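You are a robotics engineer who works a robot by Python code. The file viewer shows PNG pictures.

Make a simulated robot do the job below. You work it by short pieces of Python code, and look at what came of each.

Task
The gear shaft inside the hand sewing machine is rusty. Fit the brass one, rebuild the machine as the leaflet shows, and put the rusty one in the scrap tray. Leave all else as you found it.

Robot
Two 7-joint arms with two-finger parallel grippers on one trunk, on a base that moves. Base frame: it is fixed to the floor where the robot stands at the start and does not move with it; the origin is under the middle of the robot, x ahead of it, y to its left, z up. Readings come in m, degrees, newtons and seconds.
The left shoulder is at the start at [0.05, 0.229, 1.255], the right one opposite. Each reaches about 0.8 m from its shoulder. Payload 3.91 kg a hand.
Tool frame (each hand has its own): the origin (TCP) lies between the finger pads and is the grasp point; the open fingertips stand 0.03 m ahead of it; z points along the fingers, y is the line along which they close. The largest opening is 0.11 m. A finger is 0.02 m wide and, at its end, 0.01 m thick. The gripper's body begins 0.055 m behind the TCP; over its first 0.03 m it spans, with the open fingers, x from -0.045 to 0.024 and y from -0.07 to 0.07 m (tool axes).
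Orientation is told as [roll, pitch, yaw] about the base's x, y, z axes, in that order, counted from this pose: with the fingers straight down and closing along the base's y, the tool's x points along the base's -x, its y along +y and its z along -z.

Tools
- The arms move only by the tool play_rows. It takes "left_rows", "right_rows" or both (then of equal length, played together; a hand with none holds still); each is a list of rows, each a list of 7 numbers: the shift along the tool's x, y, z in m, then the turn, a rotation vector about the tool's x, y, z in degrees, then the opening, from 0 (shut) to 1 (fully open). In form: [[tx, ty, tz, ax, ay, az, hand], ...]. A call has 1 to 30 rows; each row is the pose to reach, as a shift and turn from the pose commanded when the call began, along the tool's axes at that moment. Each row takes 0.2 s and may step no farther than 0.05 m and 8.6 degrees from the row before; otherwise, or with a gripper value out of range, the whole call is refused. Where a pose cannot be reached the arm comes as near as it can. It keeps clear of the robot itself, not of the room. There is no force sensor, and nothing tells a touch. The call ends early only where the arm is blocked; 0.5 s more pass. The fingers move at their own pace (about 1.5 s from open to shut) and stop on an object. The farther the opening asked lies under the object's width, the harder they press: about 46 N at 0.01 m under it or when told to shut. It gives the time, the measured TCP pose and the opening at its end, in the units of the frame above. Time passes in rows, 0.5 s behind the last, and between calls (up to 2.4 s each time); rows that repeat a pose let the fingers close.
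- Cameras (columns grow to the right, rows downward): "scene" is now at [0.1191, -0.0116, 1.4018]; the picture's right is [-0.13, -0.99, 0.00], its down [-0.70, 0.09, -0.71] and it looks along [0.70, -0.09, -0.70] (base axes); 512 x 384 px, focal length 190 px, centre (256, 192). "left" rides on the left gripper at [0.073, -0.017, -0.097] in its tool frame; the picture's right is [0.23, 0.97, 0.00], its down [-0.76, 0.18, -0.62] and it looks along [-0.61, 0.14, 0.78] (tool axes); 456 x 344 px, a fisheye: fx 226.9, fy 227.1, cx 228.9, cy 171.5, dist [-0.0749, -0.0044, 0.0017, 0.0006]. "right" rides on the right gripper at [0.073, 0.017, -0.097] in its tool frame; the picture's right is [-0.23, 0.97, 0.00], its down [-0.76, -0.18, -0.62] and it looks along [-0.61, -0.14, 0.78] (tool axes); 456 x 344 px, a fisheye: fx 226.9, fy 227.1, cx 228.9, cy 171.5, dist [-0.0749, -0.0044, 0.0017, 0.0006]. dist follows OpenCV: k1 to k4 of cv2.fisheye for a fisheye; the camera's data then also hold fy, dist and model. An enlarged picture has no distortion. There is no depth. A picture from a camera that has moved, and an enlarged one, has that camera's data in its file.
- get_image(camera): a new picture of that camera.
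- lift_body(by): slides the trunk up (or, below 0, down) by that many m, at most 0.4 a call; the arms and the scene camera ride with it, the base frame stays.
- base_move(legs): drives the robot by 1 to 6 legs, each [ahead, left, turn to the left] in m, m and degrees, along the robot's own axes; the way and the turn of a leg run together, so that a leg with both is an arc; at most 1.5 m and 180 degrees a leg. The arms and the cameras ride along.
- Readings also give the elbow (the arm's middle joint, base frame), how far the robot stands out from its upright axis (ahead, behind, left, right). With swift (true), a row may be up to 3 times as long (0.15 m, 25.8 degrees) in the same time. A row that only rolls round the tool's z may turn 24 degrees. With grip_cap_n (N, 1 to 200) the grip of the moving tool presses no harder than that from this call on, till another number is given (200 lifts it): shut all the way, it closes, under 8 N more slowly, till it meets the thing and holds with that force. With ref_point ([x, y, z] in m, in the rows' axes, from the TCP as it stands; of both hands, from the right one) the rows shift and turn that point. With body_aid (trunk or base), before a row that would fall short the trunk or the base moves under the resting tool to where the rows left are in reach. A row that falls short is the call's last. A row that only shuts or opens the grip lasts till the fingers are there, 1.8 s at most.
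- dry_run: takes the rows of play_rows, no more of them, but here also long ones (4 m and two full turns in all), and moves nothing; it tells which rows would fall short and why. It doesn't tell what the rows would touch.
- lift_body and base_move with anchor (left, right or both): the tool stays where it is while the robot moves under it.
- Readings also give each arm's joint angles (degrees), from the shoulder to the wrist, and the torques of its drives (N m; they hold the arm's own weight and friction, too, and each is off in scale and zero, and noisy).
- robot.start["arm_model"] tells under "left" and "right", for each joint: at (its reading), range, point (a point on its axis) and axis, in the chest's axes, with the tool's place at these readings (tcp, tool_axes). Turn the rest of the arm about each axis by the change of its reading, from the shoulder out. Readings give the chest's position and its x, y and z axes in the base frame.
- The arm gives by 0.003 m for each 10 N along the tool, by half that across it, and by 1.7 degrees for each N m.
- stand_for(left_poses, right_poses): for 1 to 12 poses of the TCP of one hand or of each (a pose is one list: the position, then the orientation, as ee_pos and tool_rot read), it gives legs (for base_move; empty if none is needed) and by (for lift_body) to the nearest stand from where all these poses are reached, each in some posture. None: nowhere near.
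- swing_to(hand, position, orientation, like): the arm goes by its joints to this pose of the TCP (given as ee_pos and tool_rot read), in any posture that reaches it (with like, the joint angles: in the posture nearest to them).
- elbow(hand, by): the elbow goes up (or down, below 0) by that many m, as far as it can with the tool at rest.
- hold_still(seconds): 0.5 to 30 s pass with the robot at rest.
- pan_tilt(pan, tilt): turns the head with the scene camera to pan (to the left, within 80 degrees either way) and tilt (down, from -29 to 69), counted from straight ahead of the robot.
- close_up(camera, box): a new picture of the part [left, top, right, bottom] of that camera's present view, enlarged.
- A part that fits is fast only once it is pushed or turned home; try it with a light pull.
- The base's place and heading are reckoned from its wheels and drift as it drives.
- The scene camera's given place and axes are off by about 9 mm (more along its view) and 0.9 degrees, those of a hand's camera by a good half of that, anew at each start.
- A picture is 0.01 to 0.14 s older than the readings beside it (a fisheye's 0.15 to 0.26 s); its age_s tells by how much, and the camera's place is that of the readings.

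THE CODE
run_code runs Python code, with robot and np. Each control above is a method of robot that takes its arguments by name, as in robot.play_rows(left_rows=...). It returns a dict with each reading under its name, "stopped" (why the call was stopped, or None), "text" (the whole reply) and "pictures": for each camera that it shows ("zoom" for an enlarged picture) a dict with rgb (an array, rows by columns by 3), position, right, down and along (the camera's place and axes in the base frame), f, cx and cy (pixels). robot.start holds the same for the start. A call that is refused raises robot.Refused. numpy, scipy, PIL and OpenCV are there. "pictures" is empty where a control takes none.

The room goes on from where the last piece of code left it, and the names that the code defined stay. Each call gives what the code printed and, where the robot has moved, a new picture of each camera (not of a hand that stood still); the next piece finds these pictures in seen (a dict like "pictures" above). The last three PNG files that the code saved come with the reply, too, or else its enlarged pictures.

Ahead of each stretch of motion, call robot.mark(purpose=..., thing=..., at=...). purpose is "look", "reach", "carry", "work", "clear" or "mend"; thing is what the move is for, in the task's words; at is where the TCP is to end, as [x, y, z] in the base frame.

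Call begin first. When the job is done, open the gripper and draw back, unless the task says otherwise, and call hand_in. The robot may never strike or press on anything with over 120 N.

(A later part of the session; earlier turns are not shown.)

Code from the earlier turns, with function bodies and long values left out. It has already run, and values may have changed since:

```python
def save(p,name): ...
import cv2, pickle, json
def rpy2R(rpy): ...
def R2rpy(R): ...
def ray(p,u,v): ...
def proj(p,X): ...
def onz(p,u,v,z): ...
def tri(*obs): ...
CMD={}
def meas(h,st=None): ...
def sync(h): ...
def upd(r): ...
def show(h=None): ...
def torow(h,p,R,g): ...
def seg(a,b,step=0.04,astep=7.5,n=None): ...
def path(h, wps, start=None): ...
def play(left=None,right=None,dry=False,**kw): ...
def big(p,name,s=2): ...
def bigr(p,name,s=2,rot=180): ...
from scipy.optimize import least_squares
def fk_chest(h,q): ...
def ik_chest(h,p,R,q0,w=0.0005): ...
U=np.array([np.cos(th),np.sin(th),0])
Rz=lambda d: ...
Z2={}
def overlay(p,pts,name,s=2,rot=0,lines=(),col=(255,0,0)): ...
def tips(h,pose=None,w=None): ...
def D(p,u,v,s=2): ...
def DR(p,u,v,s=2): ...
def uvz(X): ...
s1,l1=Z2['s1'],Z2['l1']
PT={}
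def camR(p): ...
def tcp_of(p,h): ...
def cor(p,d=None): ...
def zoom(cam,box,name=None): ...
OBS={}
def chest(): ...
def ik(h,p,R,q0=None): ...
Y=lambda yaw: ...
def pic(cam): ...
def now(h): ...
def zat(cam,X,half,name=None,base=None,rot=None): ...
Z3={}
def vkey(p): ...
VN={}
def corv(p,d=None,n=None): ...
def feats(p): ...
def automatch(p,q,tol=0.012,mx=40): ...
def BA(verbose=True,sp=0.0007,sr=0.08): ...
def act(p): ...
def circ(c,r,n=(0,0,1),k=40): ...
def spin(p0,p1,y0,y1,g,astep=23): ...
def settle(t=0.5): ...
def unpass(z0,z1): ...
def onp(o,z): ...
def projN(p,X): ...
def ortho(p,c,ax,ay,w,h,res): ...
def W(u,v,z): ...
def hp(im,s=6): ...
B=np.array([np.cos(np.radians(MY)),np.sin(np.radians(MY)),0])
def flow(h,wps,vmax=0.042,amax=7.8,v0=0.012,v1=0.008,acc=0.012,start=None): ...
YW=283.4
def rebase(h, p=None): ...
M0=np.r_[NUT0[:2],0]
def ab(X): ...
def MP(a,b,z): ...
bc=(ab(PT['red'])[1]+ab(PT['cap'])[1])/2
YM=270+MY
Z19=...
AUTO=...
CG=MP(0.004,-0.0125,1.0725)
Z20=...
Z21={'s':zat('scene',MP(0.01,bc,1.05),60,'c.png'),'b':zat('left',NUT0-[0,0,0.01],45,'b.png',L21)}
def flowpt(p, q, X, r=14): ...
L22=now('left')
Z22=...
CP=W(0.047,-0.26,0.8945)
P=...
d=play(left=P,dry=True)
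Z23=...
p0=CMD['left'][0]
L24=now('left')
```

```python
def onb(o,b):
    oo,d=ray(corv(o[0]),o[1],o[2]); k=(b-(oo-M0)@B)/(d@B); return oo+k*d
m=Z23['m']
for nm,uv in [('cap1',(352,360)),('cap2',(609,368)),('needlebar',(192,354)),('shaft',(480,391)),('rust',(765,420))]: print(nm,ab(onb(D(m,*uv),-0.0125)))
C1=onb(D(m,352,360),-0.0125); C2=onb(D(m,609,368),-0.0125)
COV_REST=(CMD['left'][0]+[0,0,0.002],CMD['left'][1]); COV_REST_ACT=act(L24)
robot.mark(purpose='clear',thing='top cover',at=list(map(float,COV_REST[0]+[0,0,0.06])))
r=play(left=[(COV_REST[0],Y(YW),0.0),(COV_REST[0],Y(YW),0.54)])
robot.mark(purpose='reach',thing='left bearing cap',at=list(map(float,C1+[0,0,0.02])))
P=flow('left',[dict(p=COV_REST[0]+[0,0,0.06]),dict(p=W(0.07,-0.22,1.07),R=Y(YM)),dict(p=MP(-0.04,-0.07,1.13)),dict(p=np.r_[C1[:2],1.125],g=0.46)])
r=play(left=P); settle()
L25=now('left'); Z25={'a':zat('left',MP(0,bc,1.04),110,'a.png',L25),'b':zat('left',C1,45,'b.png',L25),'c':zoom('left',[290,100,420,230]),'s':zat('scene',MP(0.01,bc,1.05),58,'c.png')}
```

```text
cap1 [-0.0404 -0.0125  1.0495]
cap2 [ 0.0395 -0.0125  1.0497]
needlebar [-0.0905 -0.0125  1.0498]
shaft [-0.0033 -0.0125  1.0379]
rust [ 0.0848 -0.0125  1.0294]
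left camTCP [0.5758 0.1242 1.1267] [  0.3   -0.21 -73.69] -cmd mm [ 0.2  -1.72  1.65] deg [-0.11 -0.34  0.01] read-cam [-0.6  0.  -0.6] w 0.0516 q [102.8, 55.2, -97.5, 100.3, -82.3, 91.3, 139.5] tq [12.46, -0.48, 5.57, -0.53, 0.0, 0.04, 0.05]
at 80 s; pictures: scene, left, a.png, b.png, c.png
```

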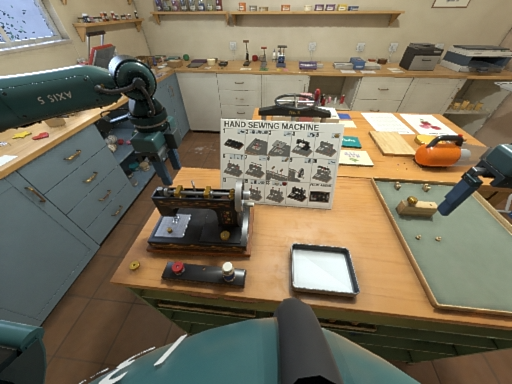

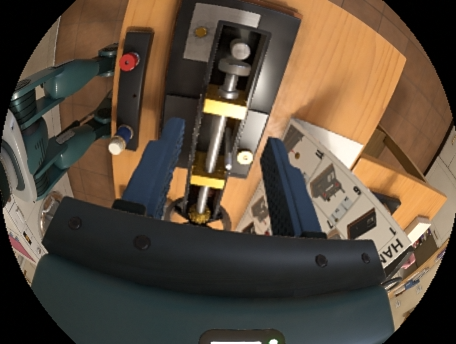

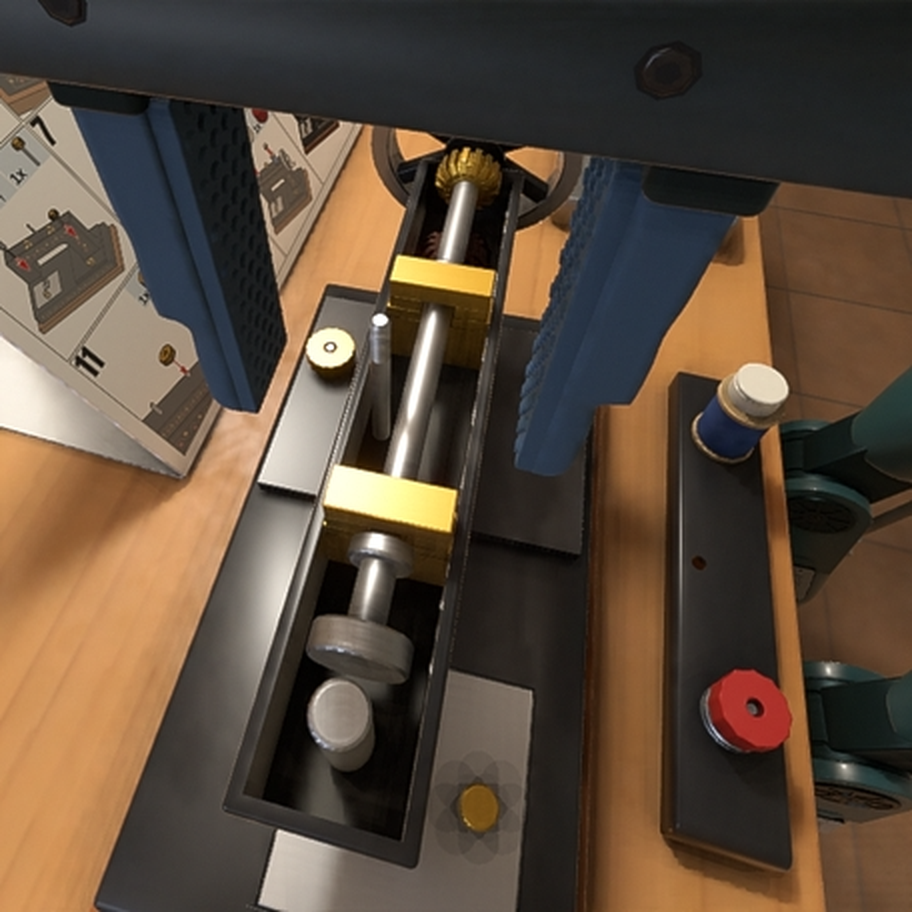

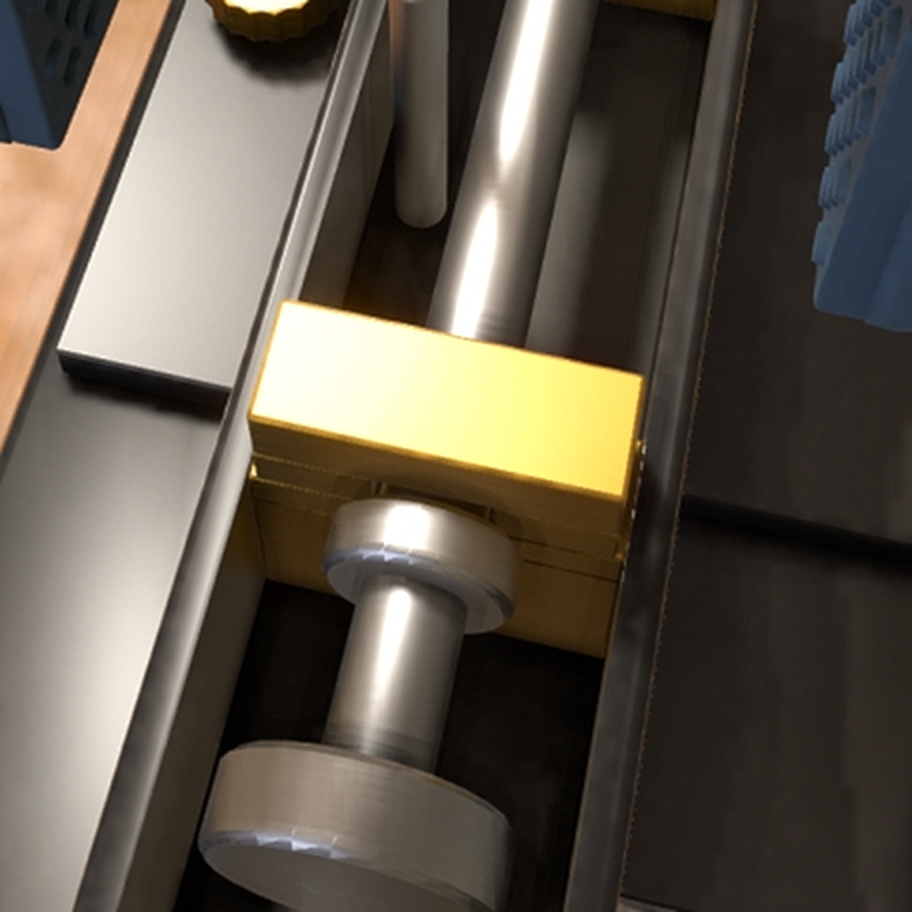

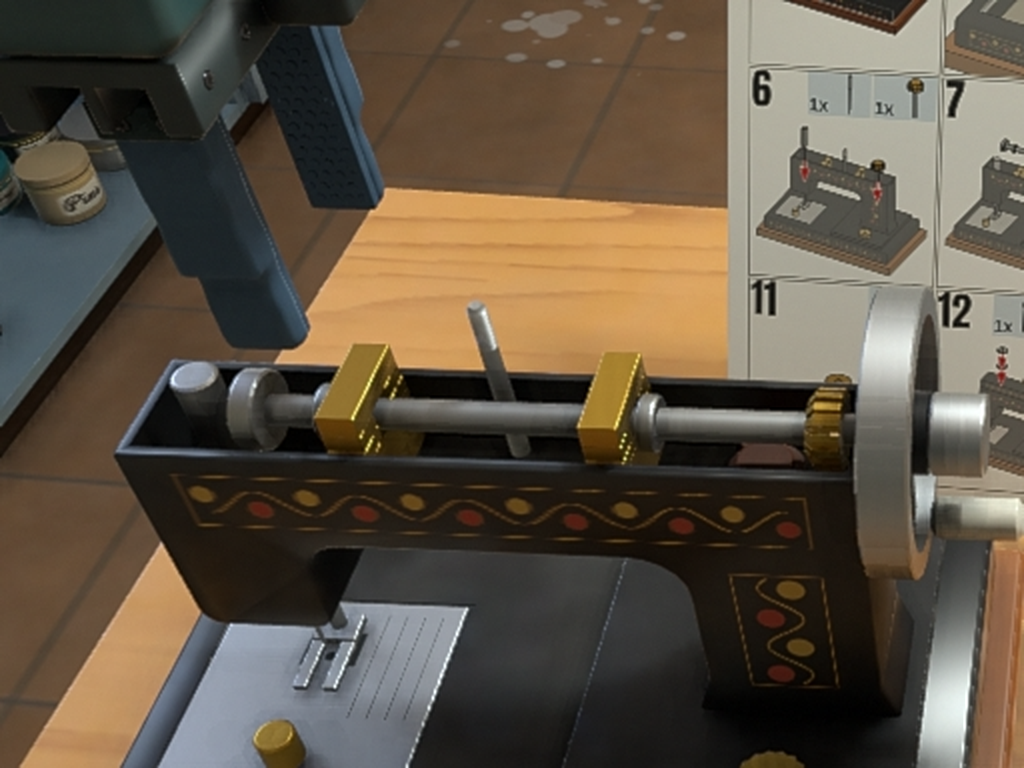

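```python
a,b,s=Z25['a'],Z25['b'],Z25['s']
OBS['nut']+= [DR(a,380,320),D(s,476,306)]
OBS['npk']+= [DR(a,480,808),D(s,275,737)]
OBS['np2']+= [DR(a,534,688)] if False else []
OBS['np3']+= [D(s,469,606)]
OBS['c1BR']=[DR(b,285,301),D(s,387,345)]; OBS['c1FR']=[DR(b,643,375),D(s,351,419)]; OBS['c1FL']=[DR(b,624,496),D(s,315,417)]; OBS['c1BL']=[DR(b,249,416),D(s,353,345)]
OBS['c2BR']=[DR(a,398,254),D(s,641,353)]; OBS['c2FR']=[DR(a,496,270),D(s,616,430)]; OBS['c2FL']=[DR(a,492,297),D(s,578,428)]; OBS['c2BL']=[DR(a,389,280),D(s,605,353)]
OBS['nbar']=[DR(a,338,714),D(s,194,377)]
OBS['bnut2']=[DR(a,331,347),DR(Z19['a'],375,288)]
OBS['trBL']=[DR(a,223,806),D(s,172,360)]; OBS['trFL']=[DR(a,417,865),D(s,116,454)]
for p,q in [(Z25['c'],Z19['c']),(Z25['s'],s1),(Z25['s'],Z19['s']),(Z25['c'],Z3['c']),(Z20['c'],Z19['c']),(Z22['c'],Z19['c']),(Z25['c'],Z2['s4'])]:
    m=automatch(p,q,tol=0.004,mx=15); print(len(m),end=' '); AUTO+=m
BA(verbose=False); print(VN[vkey(L25)]*1000)
t=act(L25); print('TCP',ab(t[0]),R2rpy(t[1]))
for k in OBS:
    if k[:2] in('c1','c2','tr','nb','nu','bn'): print(k,ab(PT[k]),tri(*[(corv(p),u,v) for p,u,v in OBS[k]])[1][-2:])
Z25['g']=zat('left',MP(0.085,-0.0125,1.035),38,'a.png',L25)
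Z25['sg']=zat('scene',MP(0.095,-0.0125,1.035),32,'b.png')
```

```text
15 15 15 15 15 15 15 left mm [ 1.77 -1.51  4.5 ] deg [-0.27  0.29  0.13] sd [0.2 0.3 0.5] [0.09 0.09 0.07]
right mm [ 5.5  -0.73  6.47] deg [-0.27  0.4  -0.39] sd [0.8 0.4 0.5] [0.15 0.27 0.11]
scene mm [0.08 1.35 9.4 ] deg [ 0.61 -0.13  0.44] sd [1.4 1.1 1.1] [0.12 0.12 0.08]
median px 0.05973452802146409 finger [-0.3762  0.6942] tipres [ 0.1 -0.4 -0.6  0.7 -0.3  0.4 -0.4 -2.2  0.3  0.3  0.2  0.4 -1.  -0.8
  0.7  0.1  0.3  0.4 -0.8  0.4  0.2  1.   0.7 -0.2  0.6  0.6  0.4 -0.2]
[ 0.1065  0.1776 -0.1241 -0.7254 -0.1735  0.7086]
TCP [-0.0387 -0.0126  1.1266] [  0.2957  -0.2487 -73.6495]
nut [-0.0004 -0.0005  1.0721] [array([0.2, 0. ]), array([0. , 0.2])]
bnut [ 0.0842 -0.0729  0.9306] [array([0.2, 0.1]), array([-0.3,  0. ])]
c1BR [-0.0351  0.0039  1.0513] [array([-0.5, -0.8]), array([ 0.2, -0.2])]
c1FR [-0.0348 -0.029   1.0514] [array([-0.7, -1.1]), array([ 0.3, -0.3])]
c1FL [-0.046  -0.0292  1.0515] [array([-0.1, -0.2]), array([ 0., -0.])]
c1BL [-0.0461  0.0042  1.0508] [array([-0.7, -1.1]), array([ 0.3, -0.3])]
c2BR [0.0452 0.0039 1.0508] [array([0.1, 0.1]), array([-0.1,  0.1])]
c2FR [ 0.0453 -0.0297  1.0507] [array([-0., -0.]), array([ 0., -0.])]
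c2FL [ 0.0336 -0.0297  1.0506] [array([0.3, 0.4]), array([-0.3,  0.4])]
c2BL [0.0336 0.0044 1.05  ] [array([0., 0.]), array([-0.,  0.])]
nbar [-0.0906 -0.0125  1.0504] [array([-0. , -0.1]), array([ 0.1, -0. ])]
bnut2 [0.0827 0.0462 0.9323] [array([0.1, 0.1]), array([-0.1, -0.1])]
trBL [-0.1113  0.0083  1.0375] [array([-0.1, -0.3]), array([ 0.2, -0.1])]
trFL [-0.1112 -0.0343  1.0373] [array([0.4, 0.9]), array([-0.6,  0.2])]
at 80 s; pictures: a.png, b.png
```

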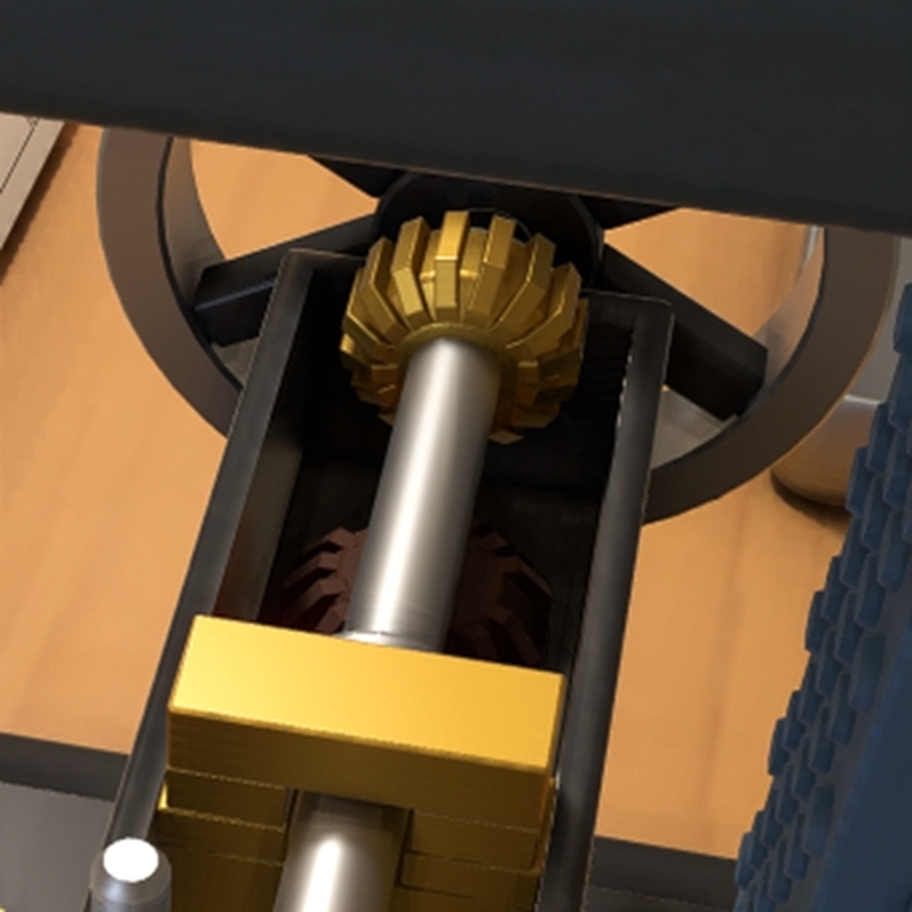

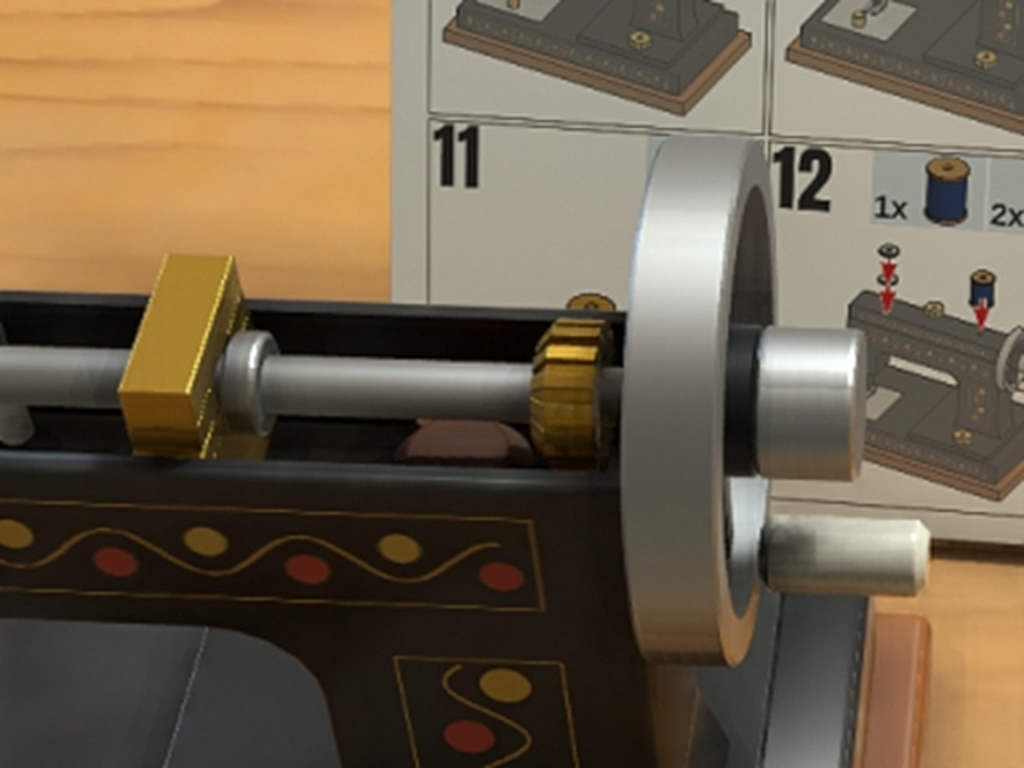

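```python
CMD['left']=(act(L25)[0],CMD['left'][1])
K1=MP(-0.0405,-0.0127,1.0705); K2=MP(0.0395,-0.0127,1.0705)
r=play(left=flow('left',[dict(p=K1+[0,0,0.02]),dict(p=K1,g=0.44)],v1=0.006)+[(K1,Y(YM),0.0)],grip_cap_n=30); settle()
L26=now('left'); Z26={'b':zat('left',K1-[0,0,0.025],50,'a.png',L26),'c':zoom('left',[290,100,420,230]),'d':zoom('left',[160,20,290,150]),'s':zat('scene',K1-[0,0,0.02],32)}
robot.mark(purpose='carry',thing='left bearing cap',at=list(map(float,W(0.052,-0.088,0.895))))
r=play(left=path('left',[dict(p=K1+[0,0,0.006],n=2)])); settle()
L27=now('left'); Z27={'b':zat('left',K1-[0,0,0.025],50,'b.png',L27),'s':zat('scene',K1-[0,0,0.02],32,'c.png')}
```

```text
left camTCP [0.5744 0.1279 1.0714] [  0.22  -0.2  -73.67] -cmd mm [-0.99  1.89  0.92] deg [-0.13 -0.26  0.03] read-cam [1.9 1.1 1. ] w 0.033 q [96.8, 55.9, -99.6, 101.0, -86.9, 85.1, 139.4] tq [12.17, -0.27, 5.56, -0.51, 0.0, 0.06, 0.01]
left camTCP [0.575  0.1285 1.0762] [  0.09  -0.33 -73.63] -cmd mm [-0.39  2.54 -0.25] deg [-0.29 -0.18  0.07] read-cam [-0.4 -0.6  0.1] w 0.033 q [97.3, 56.0, -99.3, 101.2, -86.6, 85.7, 139.4] tq [12.22, -0.77, 5.78, -0.68, -0.01, 0.03, 0.0]
at 84 s; pictures: scene, left, a.png, b.png, c.png
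```

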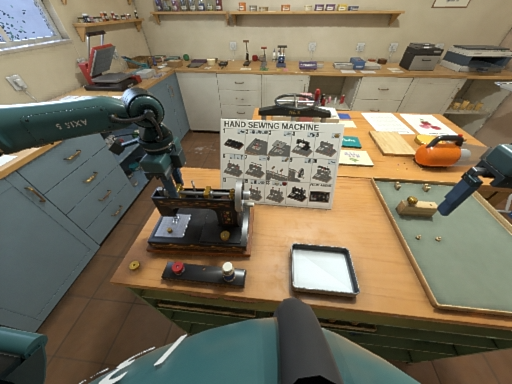

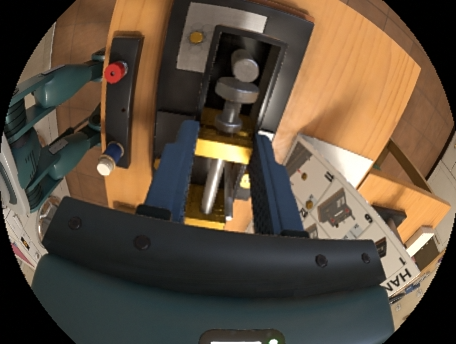

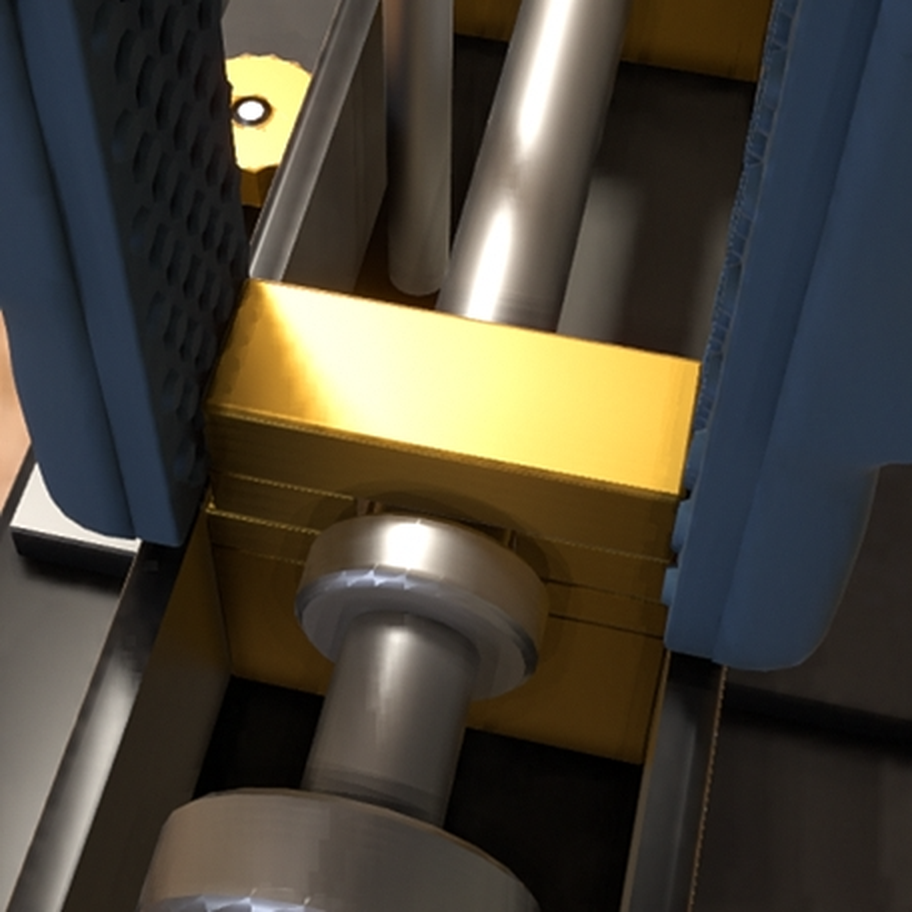

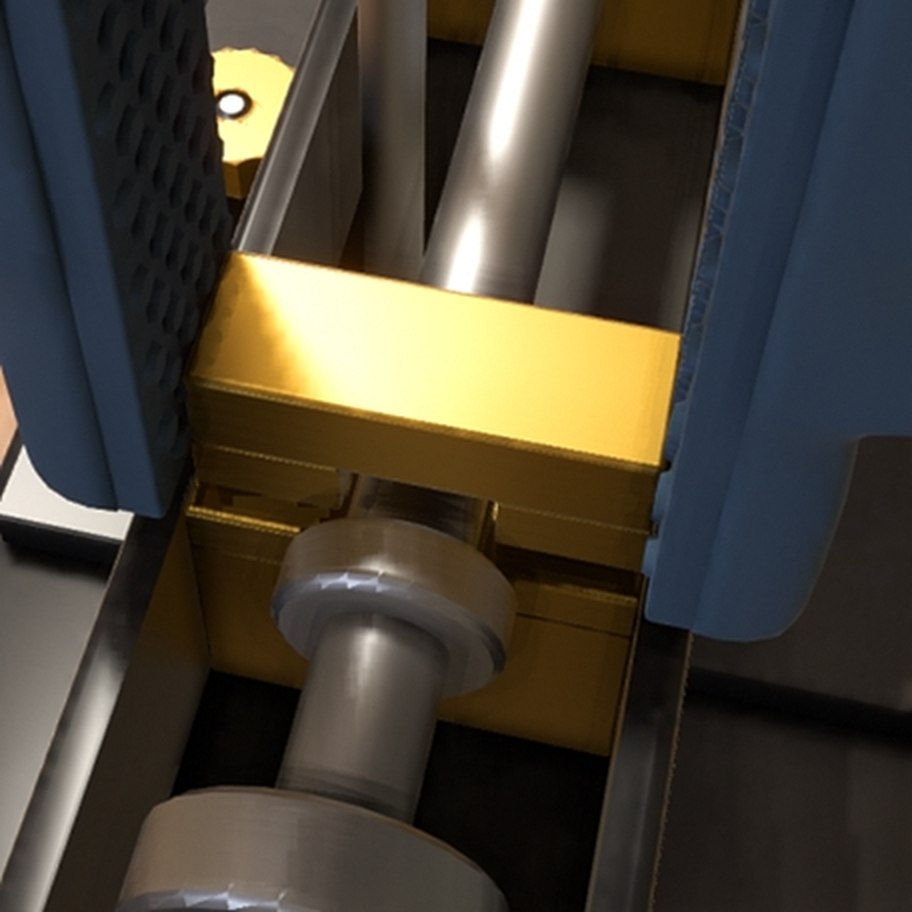

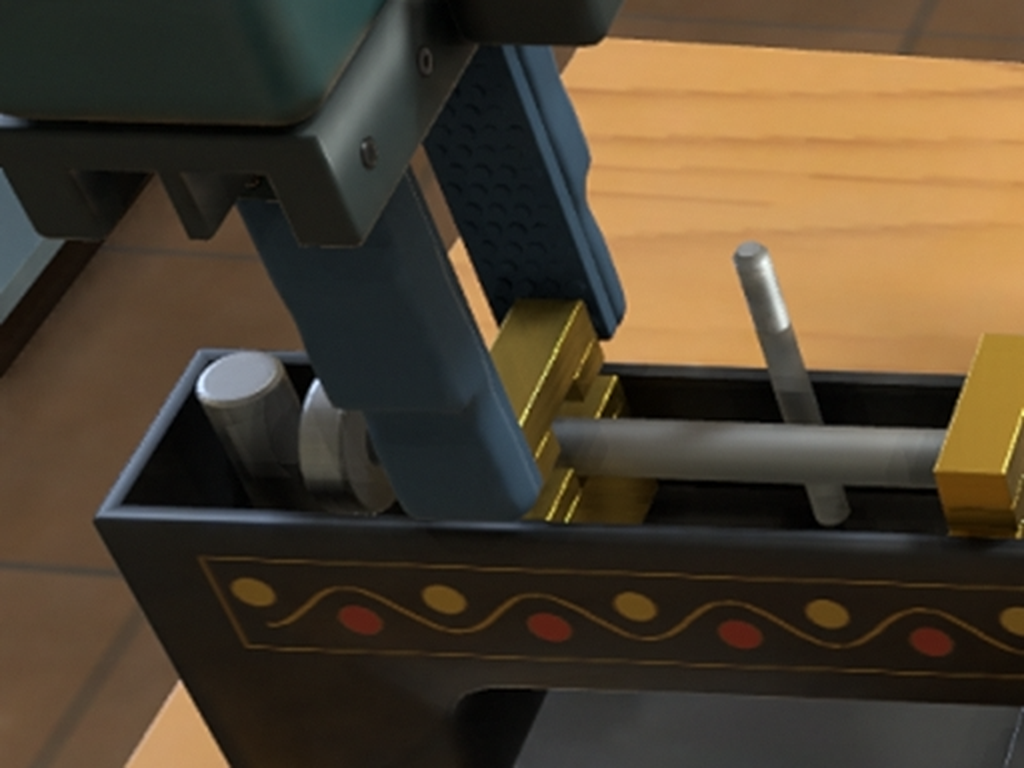

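```python
K1_CMD=K1.copy()
KP1=W(0.052,-0.088,0.8925); KP2=W(0.052,-0.120,0.8925)
P=flow('left',[dict(p=K1+[0,0,0.025]),dict(p=MP(-0.06,-0.08,1.10)),dict(p=W(0.06,-0.10,1.04),R=Y(YW)),dict(p=KP1+[0,0,0.06]),dict(p=KP1)],v1=0.004,acc=0.011)
r=play(left=P); settle()
L28=now('left'); Z28={'b':zat('left',KP1-[0,0,0.025],50,'b.png',L28),'s':zat('scene',KP1-[0,0,0.02],43,'c.png'),'m':zat('scene',K1-[0,0,0.03],32,'a.png')}
```

```text
left camTCP [0.4166 0.1788 0.894 ] [  0.09   0.07 -76.65] -cmd mm [0.61 0.35 1.54] deg [ 0.08 -0.07 -0.05] read-cam [-0.1  0.3 -1.6] w 0.033 q [76.7, 78.3, -112.8, 117.4, -111.1, 60.1, 137.2] tq [6.69, 2.65, 3.61, 1.03, -0.02, -0.01, 0.0]
at 88 s; pictures: scene, left, b.png, c.png, a.png
```

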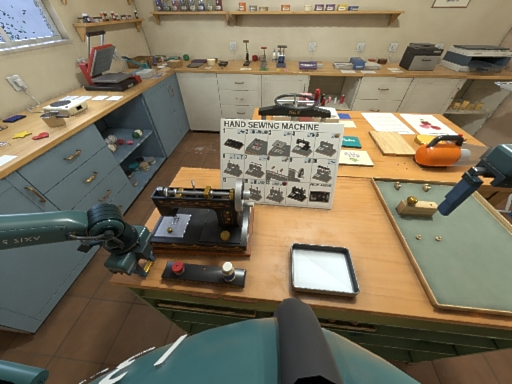

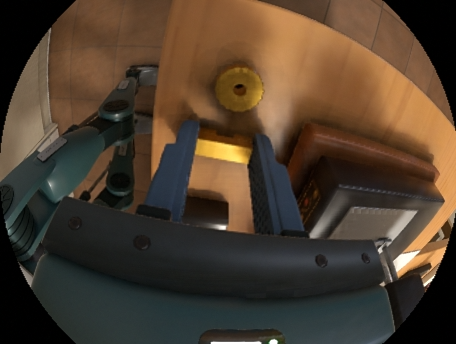

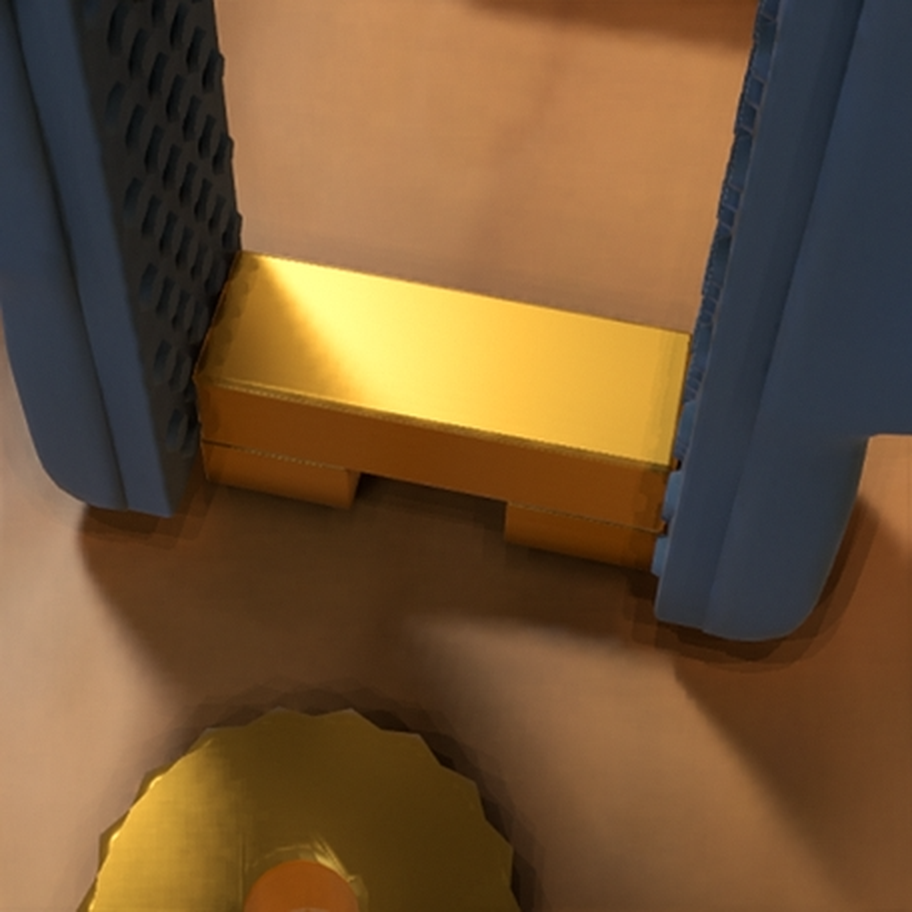

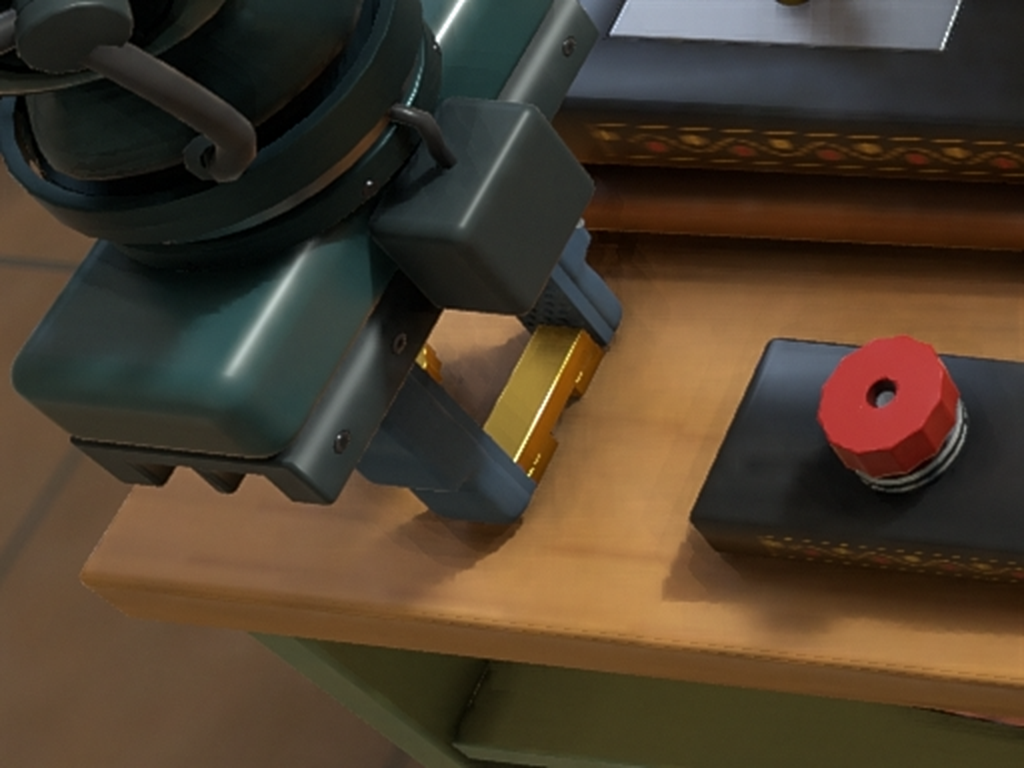

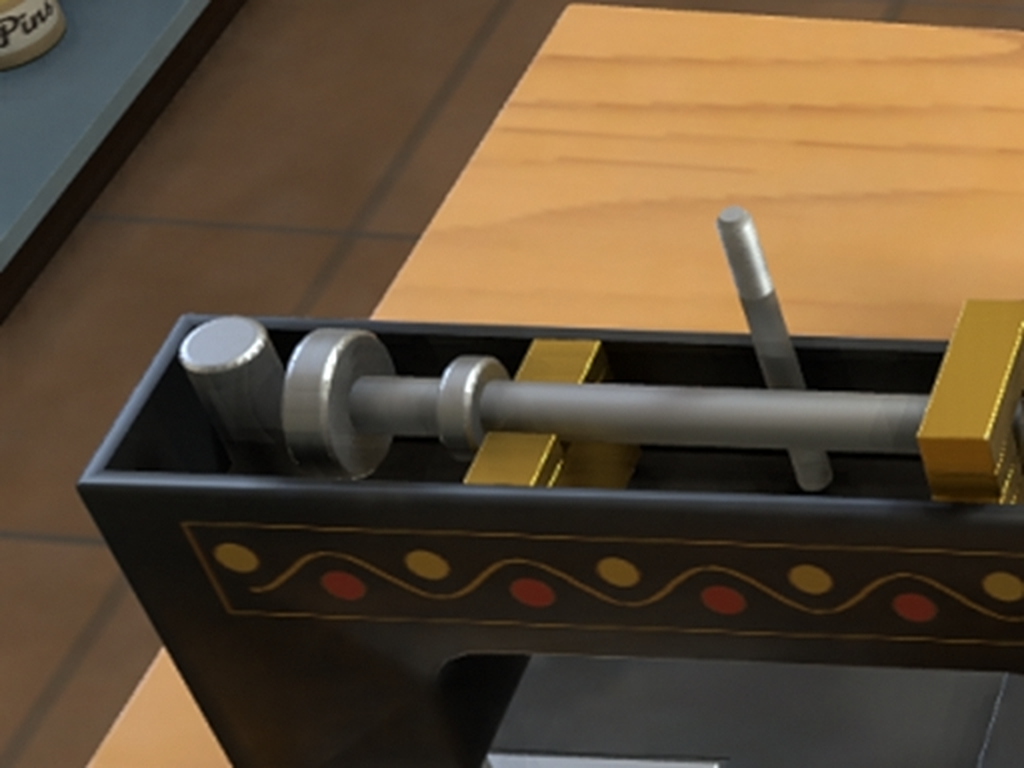

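```python
KP1_ACT=act(L28)
robot.mark(purpose='clear',thing='left bearing cap',at=list(map(float,KP1+[0,0,0.05])))
r=play(left=[(KP1,Y(YW),0.44)])
robot.mark(purpose='reach',thing='right bearing cap',at=list(map(float,K2)))
P=flow('left',[dict(p=KP1+[0,0,0.05]),dict(p=W(0.07,-0.15,1.06),R=Y(YM)),dict(p=MP(0.02,-0.065,1.125)),dict(p=K2+[0,0,0.04]),dict(p=K2)],v1=0.005,acc=0.011)
r=play(left=P); settle()
L29=now('left'); Z29={'b':zat('left',K2-[0,0,0.025],50,'a.png',L29),'s':zat('scene',K2-[0,0,0.02],32,'c.png')}
```

```text
left camTCP [0.5959 0.0508 1.069 ] [  0.28   0.03 -73.78] -cmd mm [-1.86  1.61 -1.46] deg [ 0.11 -0.26 -0.08] read-cam [-0.  -0.7  1.7] w 0.0483 q [97.0, 44.4, -100.1, 100.3, -86.2, 83.9, 149.9] tq [13.6, -0.27, 5.55, -0.68, -0.02, 0.07, 0.0]
at 92 s; pictures: scene, left, a.png, c.png
```

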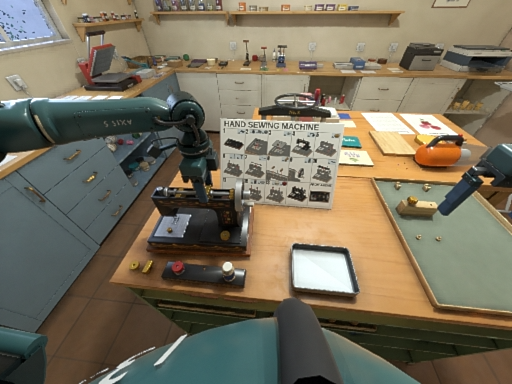

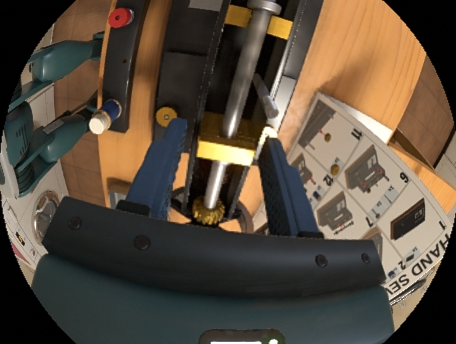

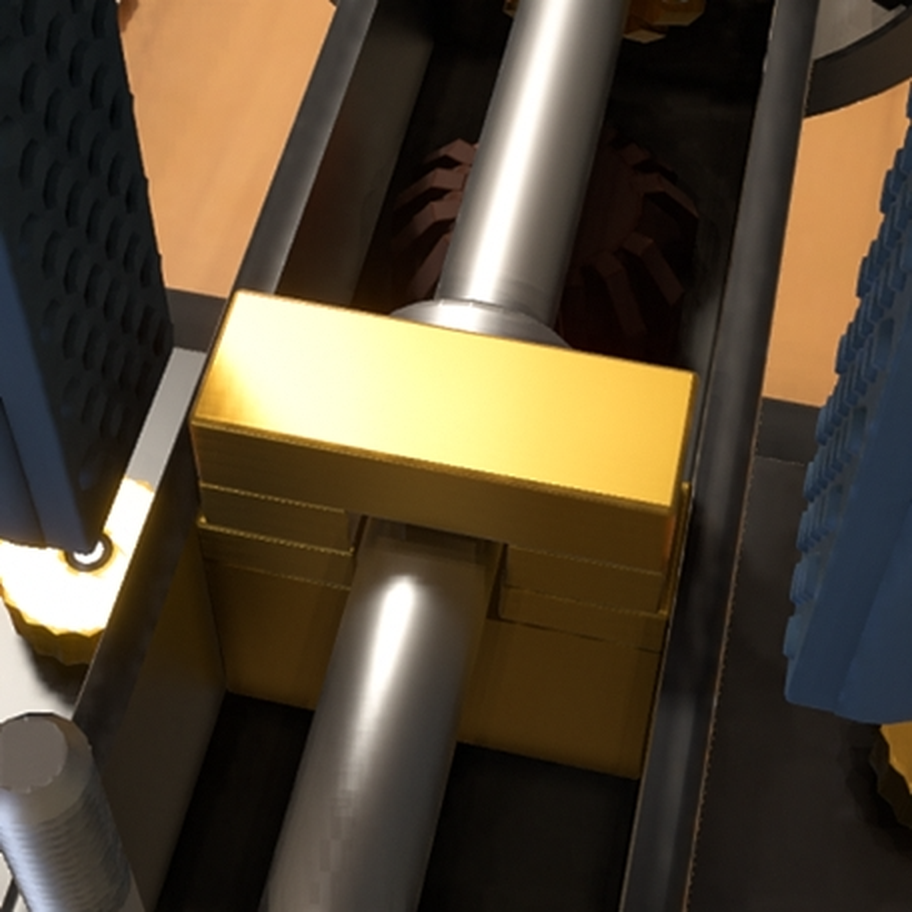

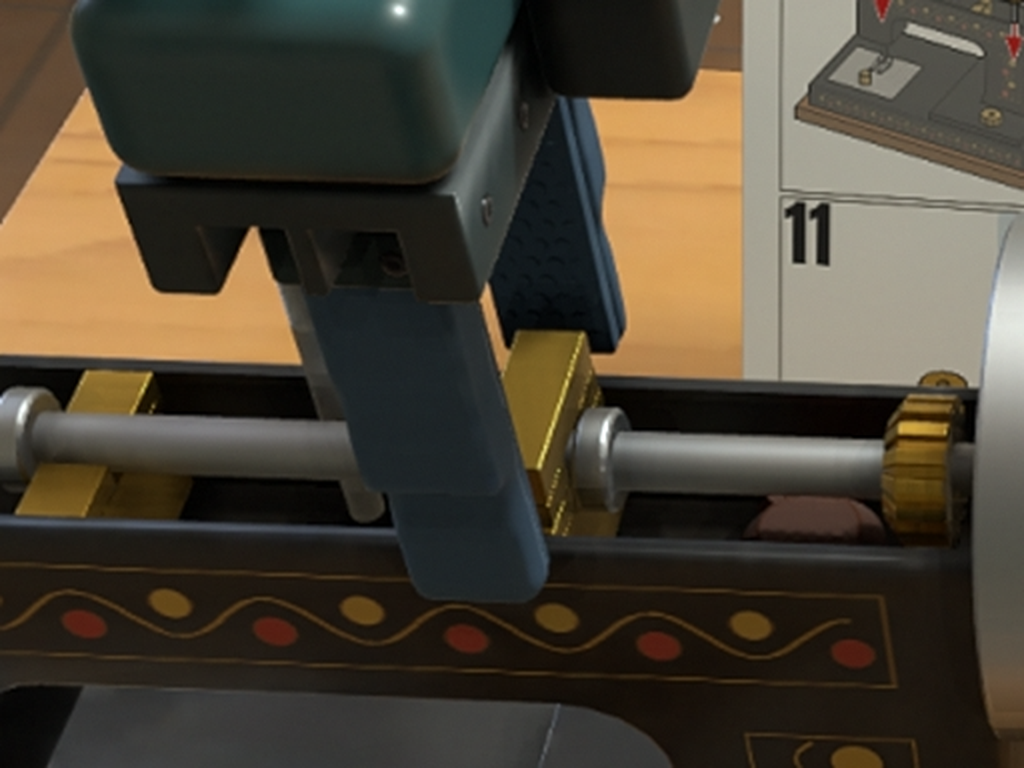

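```python
def toolray(o):
    p=o[0]; h=p['cam']; q=cor(p); t=tcp_of(p,h); oo,d=ray(q,o[1],o[2]); return t[1].T@(oo-t[0]),t[1].T@d
def ontz(o,z):
    oo,d=toolray(o); return oo+d*(z-oo[2])/d[2]
def fitcap(p,c):
    # top corners BR,FR,FL,BL in the tool frame, level, known size
    def f(x):
        R=Rz(x[3]); r=[]
        for uv,k in zip(c,[(-0.0057,0.0168),(-0.0057,-0.0168),(0.0057,-0.0168),(0.0057,0.0168)]):
            X=x[:3]+R@np.array([k[0],k[1],0]); r+=list((ontz(DR(p,*uv),x[2])-X)[:2]*1000)
        return r
    s=least_squares(f,[0,0,0.02,0],x_scale=[.001,.001,.001,1]); return np.r_[s.x[:3]*1000,s.x[3]],np.abs(s.fun).max()
print(fitcap(Z26['b'],[(249,279),(700,363),(679,497),(203,407)]))
print(fitcap(Z29['b'],[(235,291),(698,373),(673,510),(190,421)]))
r=play(left=[(K2+[0,0,0.001],Y(YM),0.44),(K2+[0,0,0.001],Y(YM),0.0)],grip_cap_n=30); settle()
L30=now('left'); Z30={'b':zat('left',K2-[0,0,0.025],50,'a.png',L30),'c':zoom('left',[290,100,420,230]),'d':zoom('left',[160,0,290,130]),'s':zat('scene',MP(0.02,bc,1.04),58)}
robot.mark(purpose='carry',thing='right bearing cap',at=list(map(float,KP2)))
r=play(left=path('left',[dict(p=K2+[0,0,0.009],n=3)])); settle()
L31=now('left'); Z31={'b':zat('left',K2-[0,0,0.025],50,'b.png',L31),'s':zat('scene',MP(0.02,bc,1.04),58,'c.png')}
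```

```text
(array([-3.0611,  0.237 , 21.9456, -0.3369]), np.float64(0.08653256889397126))
(array([-2.3586,  1.4943, 19.3274, -0.7089]), np.float64(0.10693247068031299))
left camTCP [0.598  0.0505 1.0716] [  0.3   -0.03 -73.8 ] -cmd mm [0.18 1.3  0.13] deg [ 0.05 -0.3  -0.1 ] read-cam [-0.8  0.4 -0.1] w 0.0329 q [97.1, 44.3, -99.9, 100.0, -86.0, 84.1, 149.7] tq [12.8, -0.14, 5.19, 0.07, 0.45, 0.34, 0.02]
left camTCP [0.5968 0.0522 1.0781] [  0.1   -0.09 -73.82] -cmd mm [-1.05  3.   -1.36] deg [-0.06 -0.12 -0.12] read-cam [-0.3 -1.   2.2] w 0.0329 q [97.8, 44.4, -99.4, 100.0, -85.2, 85.0, 149.6] tq [13.32, -0.22, 5.72, -0.85, 0.0, 0.04, 0.01]
at 95 s; pictures: scene, left, a.png, b.png, c.png
```

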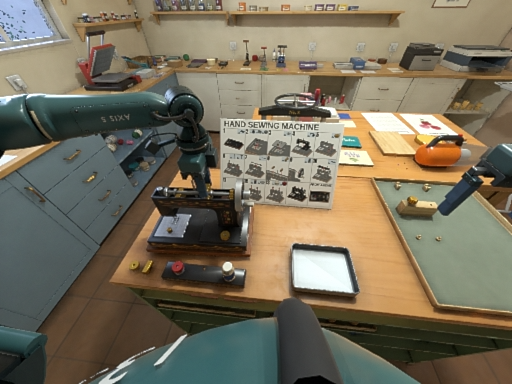

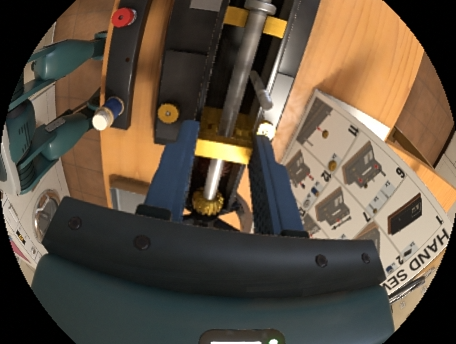

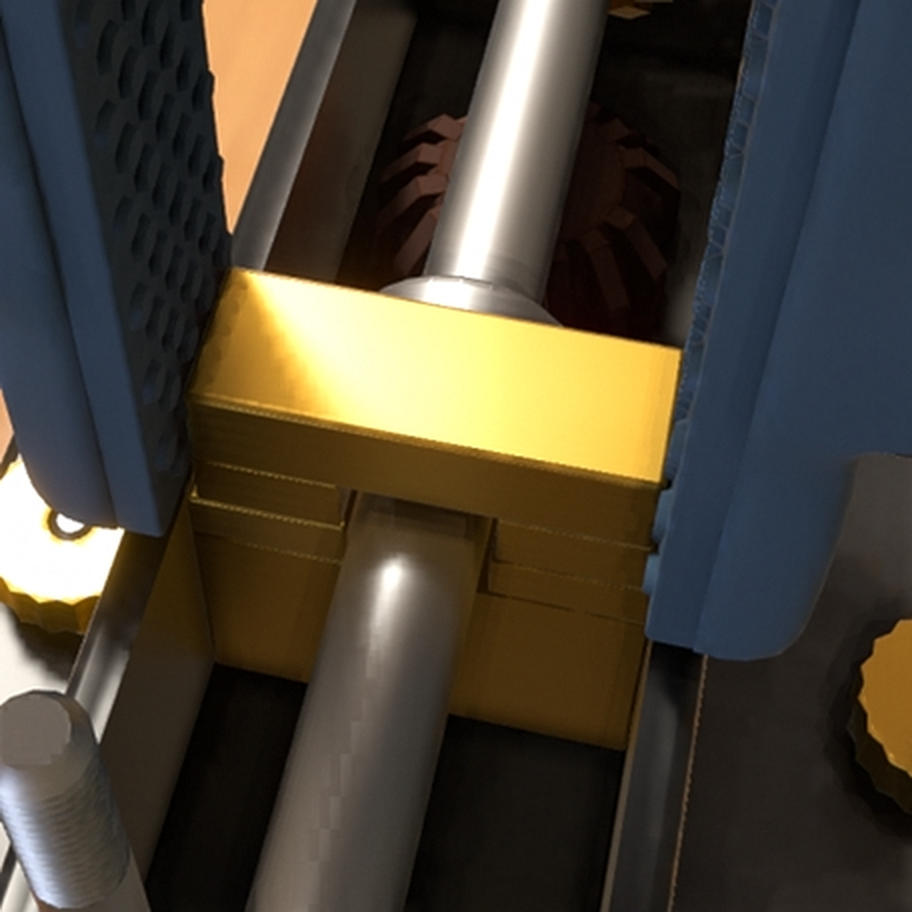

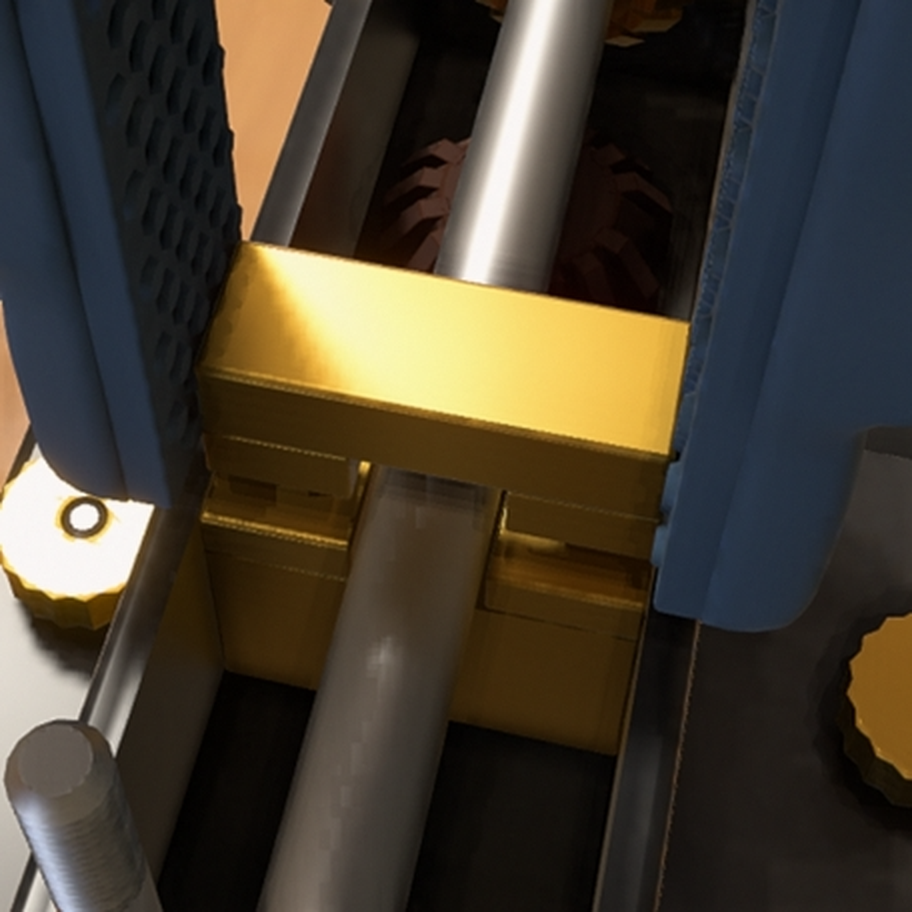

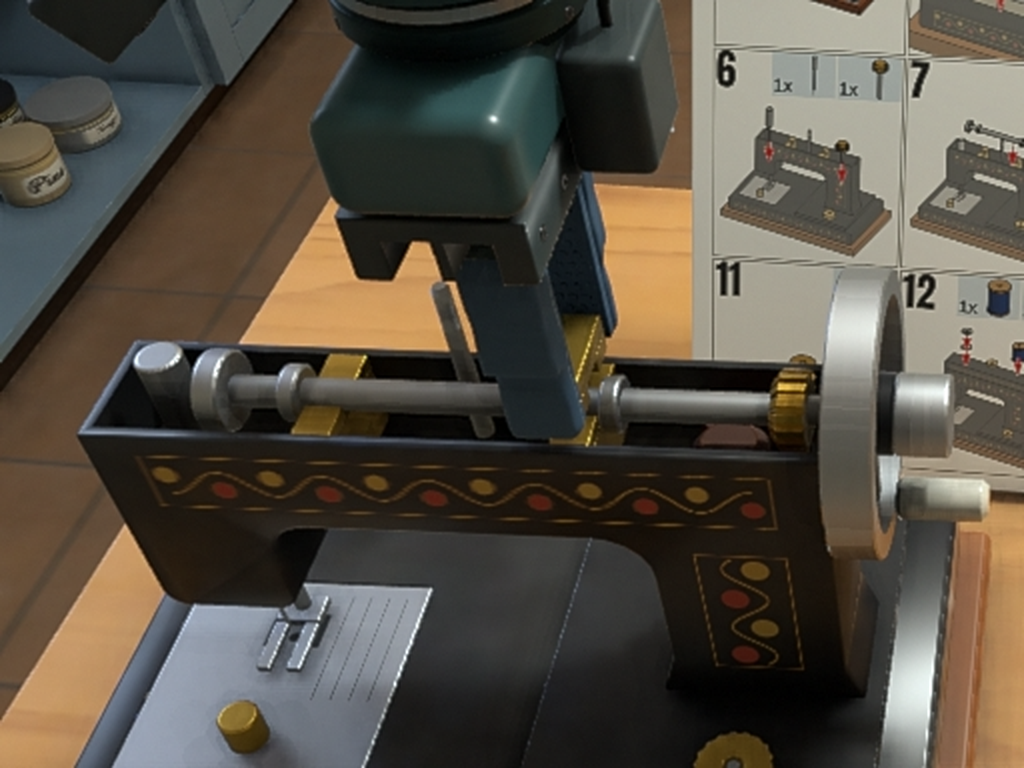

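```python
KP2=W(0.052,-0.118,0.8925)
P=flow('left',[dict(p=K2+[0,0,0.028]),dict(p=MP(0.025,-0.08,1.11)),dict(p=W(0.06,-0.15,1.05),R=Y(YW)),dict(p=KP2+[0,0,0.07]),dict(p=KP2)],v1=0.004,acc=0.011)
r=play(left=P); settle()
L32=now('left'); Z32={'b':zat('left',KP2-[0,0,0.025],50,'b.png',L32),'m':zat('scene',MP(0.02,bc,1.04),58,'a.png'),'g':zat('scene',MP(0.095,-0.0125,1.035),32,'c.png')}
```

```text
left camTCP [0.4209 0.1496 0.8936] [  0.15   0.08 -76.7 ] -cmd mm [-2.    0.36  1.14] deg [ 0.11 -0.13 -0.1 ] read-cam [0.8 0.9 1.1] w 0.0329 q [77.0, 74.6, -113.6, 119.7, -113.2, 61.2, 143.6] tq [7.19, 2.32, 3.77, 0.94, -0.02, -0.16, -0.02]
at 98 s; pictures: scene, left, b.png, a.png, c.png
```

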